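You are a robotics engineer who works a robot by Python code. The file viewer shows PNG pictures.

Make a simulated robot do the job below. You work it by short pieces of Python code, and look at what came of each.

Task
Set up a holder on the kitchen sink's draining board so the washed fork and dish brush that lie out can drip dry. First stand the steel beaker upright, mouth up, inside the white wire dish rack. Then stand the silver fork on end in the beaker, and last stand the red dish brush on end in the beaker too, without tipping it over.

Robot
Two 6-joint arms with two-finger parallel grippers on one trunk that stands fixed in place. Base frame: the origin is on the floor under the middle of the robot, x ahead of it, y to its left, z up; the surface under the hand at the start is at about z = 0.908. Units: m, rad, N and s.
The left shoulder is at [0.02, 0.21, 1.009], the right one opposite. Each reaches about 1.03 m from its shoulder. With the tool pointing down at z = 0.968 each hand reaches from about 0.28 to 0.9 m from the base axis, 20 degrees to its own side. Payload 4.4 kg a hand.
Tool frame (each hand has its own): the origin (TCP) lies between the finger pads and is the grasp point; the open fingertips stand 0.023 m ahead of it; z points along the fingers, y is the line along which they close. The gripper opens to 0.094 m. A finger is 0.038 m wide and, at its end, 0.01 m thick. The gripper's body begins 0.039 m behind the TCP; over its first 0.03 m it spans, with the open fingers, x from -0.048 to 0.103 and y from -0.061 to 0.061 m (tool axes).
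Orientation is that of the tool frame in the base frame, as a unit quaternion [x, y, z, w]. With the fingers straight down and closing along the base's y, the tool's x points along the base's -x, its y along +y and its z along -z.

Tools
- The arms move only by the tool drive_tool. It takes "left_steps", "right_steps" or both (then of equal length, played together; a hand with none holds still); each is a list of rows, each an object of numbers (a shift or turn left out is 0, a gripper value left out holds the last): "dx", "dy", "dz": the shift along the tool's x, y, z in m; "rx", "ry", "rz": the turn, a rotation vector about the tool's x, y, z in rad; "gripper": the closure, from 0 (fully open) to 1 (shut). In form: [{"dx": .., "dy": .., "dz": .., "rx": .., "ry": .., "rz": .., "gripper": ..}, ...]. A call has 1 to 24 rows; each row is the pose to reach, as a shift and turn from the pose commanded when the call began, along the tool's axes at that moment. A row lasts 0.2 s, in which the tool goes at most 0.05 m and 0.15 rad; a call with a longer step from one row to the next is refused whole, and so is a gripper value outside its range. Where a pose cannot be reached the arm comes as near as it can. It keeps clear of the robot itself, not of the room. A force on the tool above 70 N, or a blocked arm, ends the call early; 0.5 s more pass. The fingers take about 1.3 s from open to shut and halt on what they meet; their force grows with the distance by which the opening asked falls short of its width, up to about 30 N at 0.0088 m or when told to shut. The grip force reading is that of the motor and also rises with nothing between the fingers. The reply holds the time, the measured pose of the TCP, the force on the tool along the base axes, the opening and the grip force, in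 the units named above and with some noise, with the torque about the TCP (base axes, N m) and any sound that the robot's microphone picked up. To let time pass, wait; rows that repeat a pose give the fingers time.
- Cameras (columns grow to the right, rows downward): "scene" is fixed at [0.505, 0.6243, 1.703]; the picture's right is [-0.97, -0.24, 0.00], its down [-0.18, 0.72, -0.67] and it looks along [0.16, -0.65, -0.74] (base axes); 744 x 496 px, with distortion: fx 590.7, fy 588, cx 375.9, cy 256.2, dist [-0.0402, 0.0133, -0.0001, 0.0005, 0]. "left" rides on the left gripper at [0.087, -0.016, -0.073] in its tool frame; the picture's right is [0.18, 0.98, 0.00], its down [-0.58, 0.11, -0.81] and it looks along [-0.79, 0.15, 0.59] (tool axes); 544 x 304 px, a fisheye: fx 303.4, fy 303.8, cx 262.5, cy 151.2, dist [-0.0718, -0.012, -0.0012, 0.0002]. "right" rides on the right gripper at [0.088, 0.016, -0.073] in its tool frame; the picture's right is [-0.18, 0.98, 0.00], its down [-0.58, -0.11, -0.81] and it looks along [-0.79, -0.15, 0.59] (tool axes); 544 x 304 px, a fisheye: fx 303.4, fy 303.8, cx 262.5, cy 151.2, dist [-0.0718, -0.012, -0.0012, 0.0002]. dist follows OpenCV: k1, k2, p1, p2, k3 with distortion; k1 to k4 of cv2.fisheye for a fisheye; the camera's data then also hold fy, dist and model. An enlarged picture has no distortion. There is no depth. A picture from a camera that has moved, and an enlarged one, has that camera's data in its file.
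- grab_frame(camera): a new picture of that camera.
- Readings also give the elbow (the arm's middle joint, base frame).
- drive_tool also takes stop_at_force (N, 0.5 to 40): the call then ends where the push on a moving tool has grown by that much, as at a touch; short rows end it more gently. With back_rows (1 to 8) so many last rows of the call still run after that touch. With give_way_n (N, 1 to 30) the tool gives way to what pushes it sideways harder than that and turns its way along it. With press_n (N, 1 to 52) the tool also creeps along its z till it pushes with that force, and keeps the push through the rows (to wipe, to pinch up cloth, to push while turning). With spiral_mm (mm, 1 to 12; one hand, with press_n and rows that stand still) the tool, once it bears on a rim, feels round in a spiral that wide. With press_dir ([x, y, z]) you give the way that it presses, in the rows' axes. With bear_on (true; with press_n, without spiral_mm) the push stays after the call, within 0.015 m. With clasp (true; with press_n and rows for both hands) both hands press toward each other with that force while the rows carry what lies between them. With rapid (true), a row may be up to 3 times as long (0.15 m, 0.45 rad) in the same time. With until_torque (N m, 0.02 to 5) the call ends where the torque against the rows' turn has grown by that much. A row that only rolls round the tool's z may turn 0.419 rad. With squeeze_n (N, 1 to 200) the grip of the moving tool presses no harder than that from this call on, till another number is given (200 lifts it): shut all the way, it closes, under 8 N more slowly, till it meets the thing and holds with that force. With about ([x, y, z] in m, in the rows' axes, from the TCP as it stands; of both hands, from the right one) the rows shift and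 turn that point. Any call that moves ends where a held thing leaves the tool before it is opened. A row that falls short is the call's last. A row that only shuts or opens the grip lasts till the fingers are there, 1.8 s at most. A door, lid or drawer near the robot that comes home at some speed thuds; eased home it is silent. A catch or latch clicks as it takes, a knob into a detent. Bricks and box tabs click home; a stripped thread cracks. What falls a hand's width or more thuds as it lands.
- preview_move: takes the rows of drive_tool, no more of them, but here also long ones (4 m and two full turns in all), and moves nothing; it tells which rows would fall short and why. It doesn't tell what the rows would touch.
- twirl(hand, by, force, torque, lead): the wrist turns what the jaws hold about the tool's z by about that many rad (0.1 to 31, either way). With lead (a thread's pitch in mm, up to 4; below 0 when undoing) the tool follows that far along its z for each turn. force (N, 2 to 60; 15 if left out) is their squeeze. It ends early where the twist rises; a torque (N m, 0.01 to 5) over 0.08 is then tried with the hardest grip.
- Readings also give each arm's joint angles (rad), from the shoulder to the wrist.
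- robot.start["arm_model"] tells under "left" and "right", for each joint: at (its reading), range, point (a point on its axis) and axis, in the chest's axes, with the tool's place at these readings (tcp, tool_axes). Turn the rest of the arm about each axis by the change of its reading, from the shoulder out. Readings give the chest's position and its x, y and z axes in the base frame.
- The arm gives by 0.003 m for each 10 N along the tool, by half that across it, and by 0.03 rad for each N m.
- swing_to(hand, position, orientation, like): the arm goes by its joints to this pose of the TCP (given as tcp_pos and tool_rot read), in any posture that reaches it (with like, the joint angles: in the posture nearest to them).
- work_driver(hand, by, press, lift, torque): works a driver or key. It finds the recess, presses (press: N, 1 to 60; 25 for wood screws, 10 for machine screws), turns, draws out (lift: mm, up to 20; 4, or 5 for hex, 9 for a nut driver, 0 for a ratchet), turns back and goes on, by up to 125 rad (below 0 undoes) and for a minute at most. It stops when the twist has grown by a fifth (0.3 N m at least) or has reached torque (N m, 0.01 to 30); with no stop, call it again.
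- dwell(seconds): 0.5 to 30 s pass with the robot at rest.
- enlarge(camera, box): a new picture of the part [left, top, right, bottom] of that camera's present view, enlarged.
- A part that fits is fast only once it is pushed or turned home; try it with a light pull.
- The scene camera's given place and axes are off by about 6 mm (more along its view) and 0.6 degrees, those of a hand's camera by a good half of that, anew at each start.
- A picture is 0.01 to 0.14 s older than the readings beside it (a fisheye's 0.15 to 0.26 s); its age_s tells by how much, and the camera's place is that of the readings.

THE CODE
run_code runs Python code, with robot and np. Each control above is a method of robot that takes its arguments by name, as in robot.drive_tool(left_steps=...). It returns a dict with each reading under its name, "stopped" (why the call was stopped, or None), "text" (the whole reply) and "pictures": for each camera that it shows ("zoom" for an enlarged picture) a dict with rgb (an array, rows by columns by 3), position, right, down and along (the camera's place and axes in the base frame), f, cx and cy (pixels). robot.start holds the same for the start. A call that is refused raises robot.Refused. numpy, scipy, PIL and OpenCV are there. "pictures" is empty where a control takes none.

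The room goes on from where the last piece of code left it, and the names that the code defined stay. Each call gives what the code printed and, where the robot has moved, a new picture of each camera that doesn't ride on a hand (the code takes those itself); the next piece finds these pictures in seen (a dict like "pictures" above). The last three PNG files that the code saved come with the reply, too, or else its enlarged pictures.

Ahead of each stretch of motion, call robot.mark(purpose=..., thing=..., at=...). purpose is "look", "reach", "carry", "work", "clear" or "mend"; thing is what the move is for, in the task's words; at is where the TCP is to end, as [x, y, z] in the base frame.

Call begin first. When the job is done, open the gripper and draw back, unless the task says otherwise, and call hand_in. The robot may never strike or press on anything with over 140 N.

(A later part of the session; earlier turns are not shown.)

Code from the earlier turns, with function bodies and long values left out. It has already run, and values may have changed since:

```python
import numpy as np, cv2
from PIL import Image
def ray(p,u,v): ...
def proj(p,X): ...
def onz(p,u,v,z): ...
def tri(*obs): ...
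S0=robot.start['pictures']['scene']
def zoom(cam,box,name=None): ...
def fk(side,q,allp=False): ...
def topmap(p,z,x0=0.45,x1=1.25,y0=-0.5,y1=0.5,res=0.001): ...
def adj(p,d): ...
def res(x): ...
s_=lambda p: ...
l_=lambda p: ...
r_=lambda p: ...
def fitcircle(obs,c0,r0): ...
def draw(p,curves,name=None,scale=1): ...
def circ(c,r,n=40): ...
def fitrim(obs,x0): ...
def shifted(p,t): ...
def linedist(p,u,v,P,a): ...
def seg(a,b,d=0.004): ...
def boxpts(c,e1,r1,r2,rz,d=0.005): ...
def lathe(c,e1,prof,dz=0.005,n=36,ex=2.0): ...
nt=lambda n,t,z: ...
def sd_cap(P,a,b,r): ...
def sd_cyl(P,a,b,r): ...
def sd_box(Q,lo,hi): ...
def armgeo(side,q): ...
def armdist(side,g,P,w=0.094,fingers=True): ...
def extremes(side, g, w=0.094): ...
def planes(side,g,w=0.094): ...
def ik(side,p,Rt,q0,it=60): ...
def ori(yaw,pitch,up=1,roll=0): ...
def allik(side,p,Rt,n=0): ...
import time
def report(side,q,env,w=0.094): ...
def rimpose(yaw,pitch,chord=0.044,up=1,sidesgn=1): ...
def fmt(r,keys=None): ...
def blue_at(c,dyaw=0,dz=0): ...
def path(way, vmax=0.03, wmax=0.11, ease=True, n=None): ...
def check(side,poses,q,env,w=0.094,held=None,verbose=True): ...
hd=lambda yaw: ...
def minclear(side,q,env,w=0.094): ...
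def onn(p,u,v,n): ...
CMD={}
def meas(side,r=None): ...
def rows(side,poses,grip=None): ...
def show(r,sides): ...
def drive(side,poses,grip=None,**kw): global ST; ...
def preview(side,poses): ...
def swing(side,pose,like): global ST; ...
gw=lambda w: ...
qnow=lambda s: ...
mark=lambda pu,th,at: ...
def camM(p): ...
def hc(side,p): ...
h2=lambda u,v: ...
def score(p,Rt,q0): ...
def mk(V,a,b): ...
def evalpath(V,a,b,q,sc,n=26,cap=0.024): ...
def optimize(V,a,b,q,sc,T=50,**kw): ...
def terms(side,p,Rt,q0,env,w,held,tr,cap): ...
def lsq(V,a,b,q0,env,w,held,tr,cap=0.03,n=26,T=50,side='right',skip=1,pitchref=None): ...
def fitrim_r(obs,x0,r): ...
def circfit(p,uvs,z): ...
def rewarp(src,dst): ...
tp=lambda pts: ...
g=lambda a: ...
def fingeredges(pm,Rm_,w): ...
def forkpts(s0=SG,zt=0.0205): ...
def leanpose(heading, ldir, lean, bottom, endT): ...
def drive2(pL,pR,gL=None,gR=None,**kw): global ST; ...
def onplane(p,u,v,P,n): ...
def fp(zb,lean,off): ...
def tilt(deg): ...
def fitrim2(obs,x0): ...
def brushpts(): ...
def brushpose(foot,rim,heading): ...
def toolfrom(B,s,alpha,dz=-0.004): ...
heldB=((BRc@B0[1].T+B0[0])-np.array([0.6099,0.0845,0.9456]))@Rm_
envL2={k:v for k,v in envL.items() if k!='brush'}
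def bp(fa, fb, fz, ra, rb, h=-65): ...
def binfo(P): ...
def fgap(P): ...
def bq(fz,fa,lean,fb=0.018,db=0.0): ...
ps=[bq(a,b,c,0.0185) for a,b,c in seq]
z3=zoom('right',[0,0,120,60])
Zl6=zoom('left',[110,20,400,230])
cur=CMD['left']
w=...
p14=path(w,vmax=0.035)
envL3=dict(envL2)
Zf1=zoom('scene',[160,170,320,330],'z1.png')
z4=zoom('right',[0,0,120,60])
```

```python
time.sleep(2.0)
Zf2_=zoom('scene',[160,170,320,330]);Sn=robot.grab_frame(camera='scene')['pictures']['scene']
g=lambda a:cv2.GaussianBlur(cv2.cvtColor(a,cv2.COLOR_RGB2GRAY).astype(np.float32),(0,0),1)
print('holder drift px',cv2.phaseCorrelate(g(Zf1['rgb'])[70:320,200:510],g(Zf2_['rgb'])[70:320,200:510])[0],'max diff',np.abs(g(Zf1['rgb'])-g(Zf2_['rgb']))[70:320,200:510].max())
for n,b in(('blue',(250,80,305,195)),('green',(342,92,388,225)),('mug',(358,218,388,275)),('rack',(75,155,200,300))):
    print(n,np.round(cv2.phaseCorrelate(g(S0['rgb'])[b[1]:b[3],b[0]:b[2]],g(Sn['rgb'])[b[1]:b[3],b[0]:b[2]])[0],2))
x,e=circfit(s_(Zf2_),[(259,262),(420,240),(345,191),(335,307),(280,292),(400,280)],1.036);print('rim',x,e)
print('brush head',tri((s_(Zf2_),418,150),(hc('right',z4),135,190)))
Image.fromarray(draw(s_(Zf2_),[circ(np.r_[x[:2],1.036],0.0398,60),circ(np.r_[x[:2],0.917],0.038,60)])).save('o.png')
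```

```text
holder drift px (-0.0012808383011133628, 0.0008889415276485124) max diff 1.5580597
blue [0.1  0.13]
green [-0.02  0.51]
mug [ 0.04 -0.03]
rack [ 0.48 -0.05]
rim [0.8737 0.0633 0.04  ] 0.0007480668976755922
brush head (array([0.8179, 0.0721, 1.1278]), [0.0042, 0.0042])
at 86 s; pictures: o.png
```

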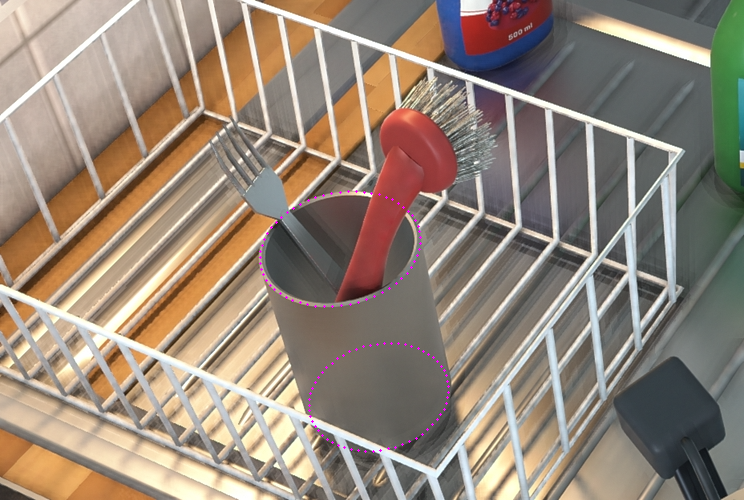

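Request:
hand_in()

```text
Handed in.
```

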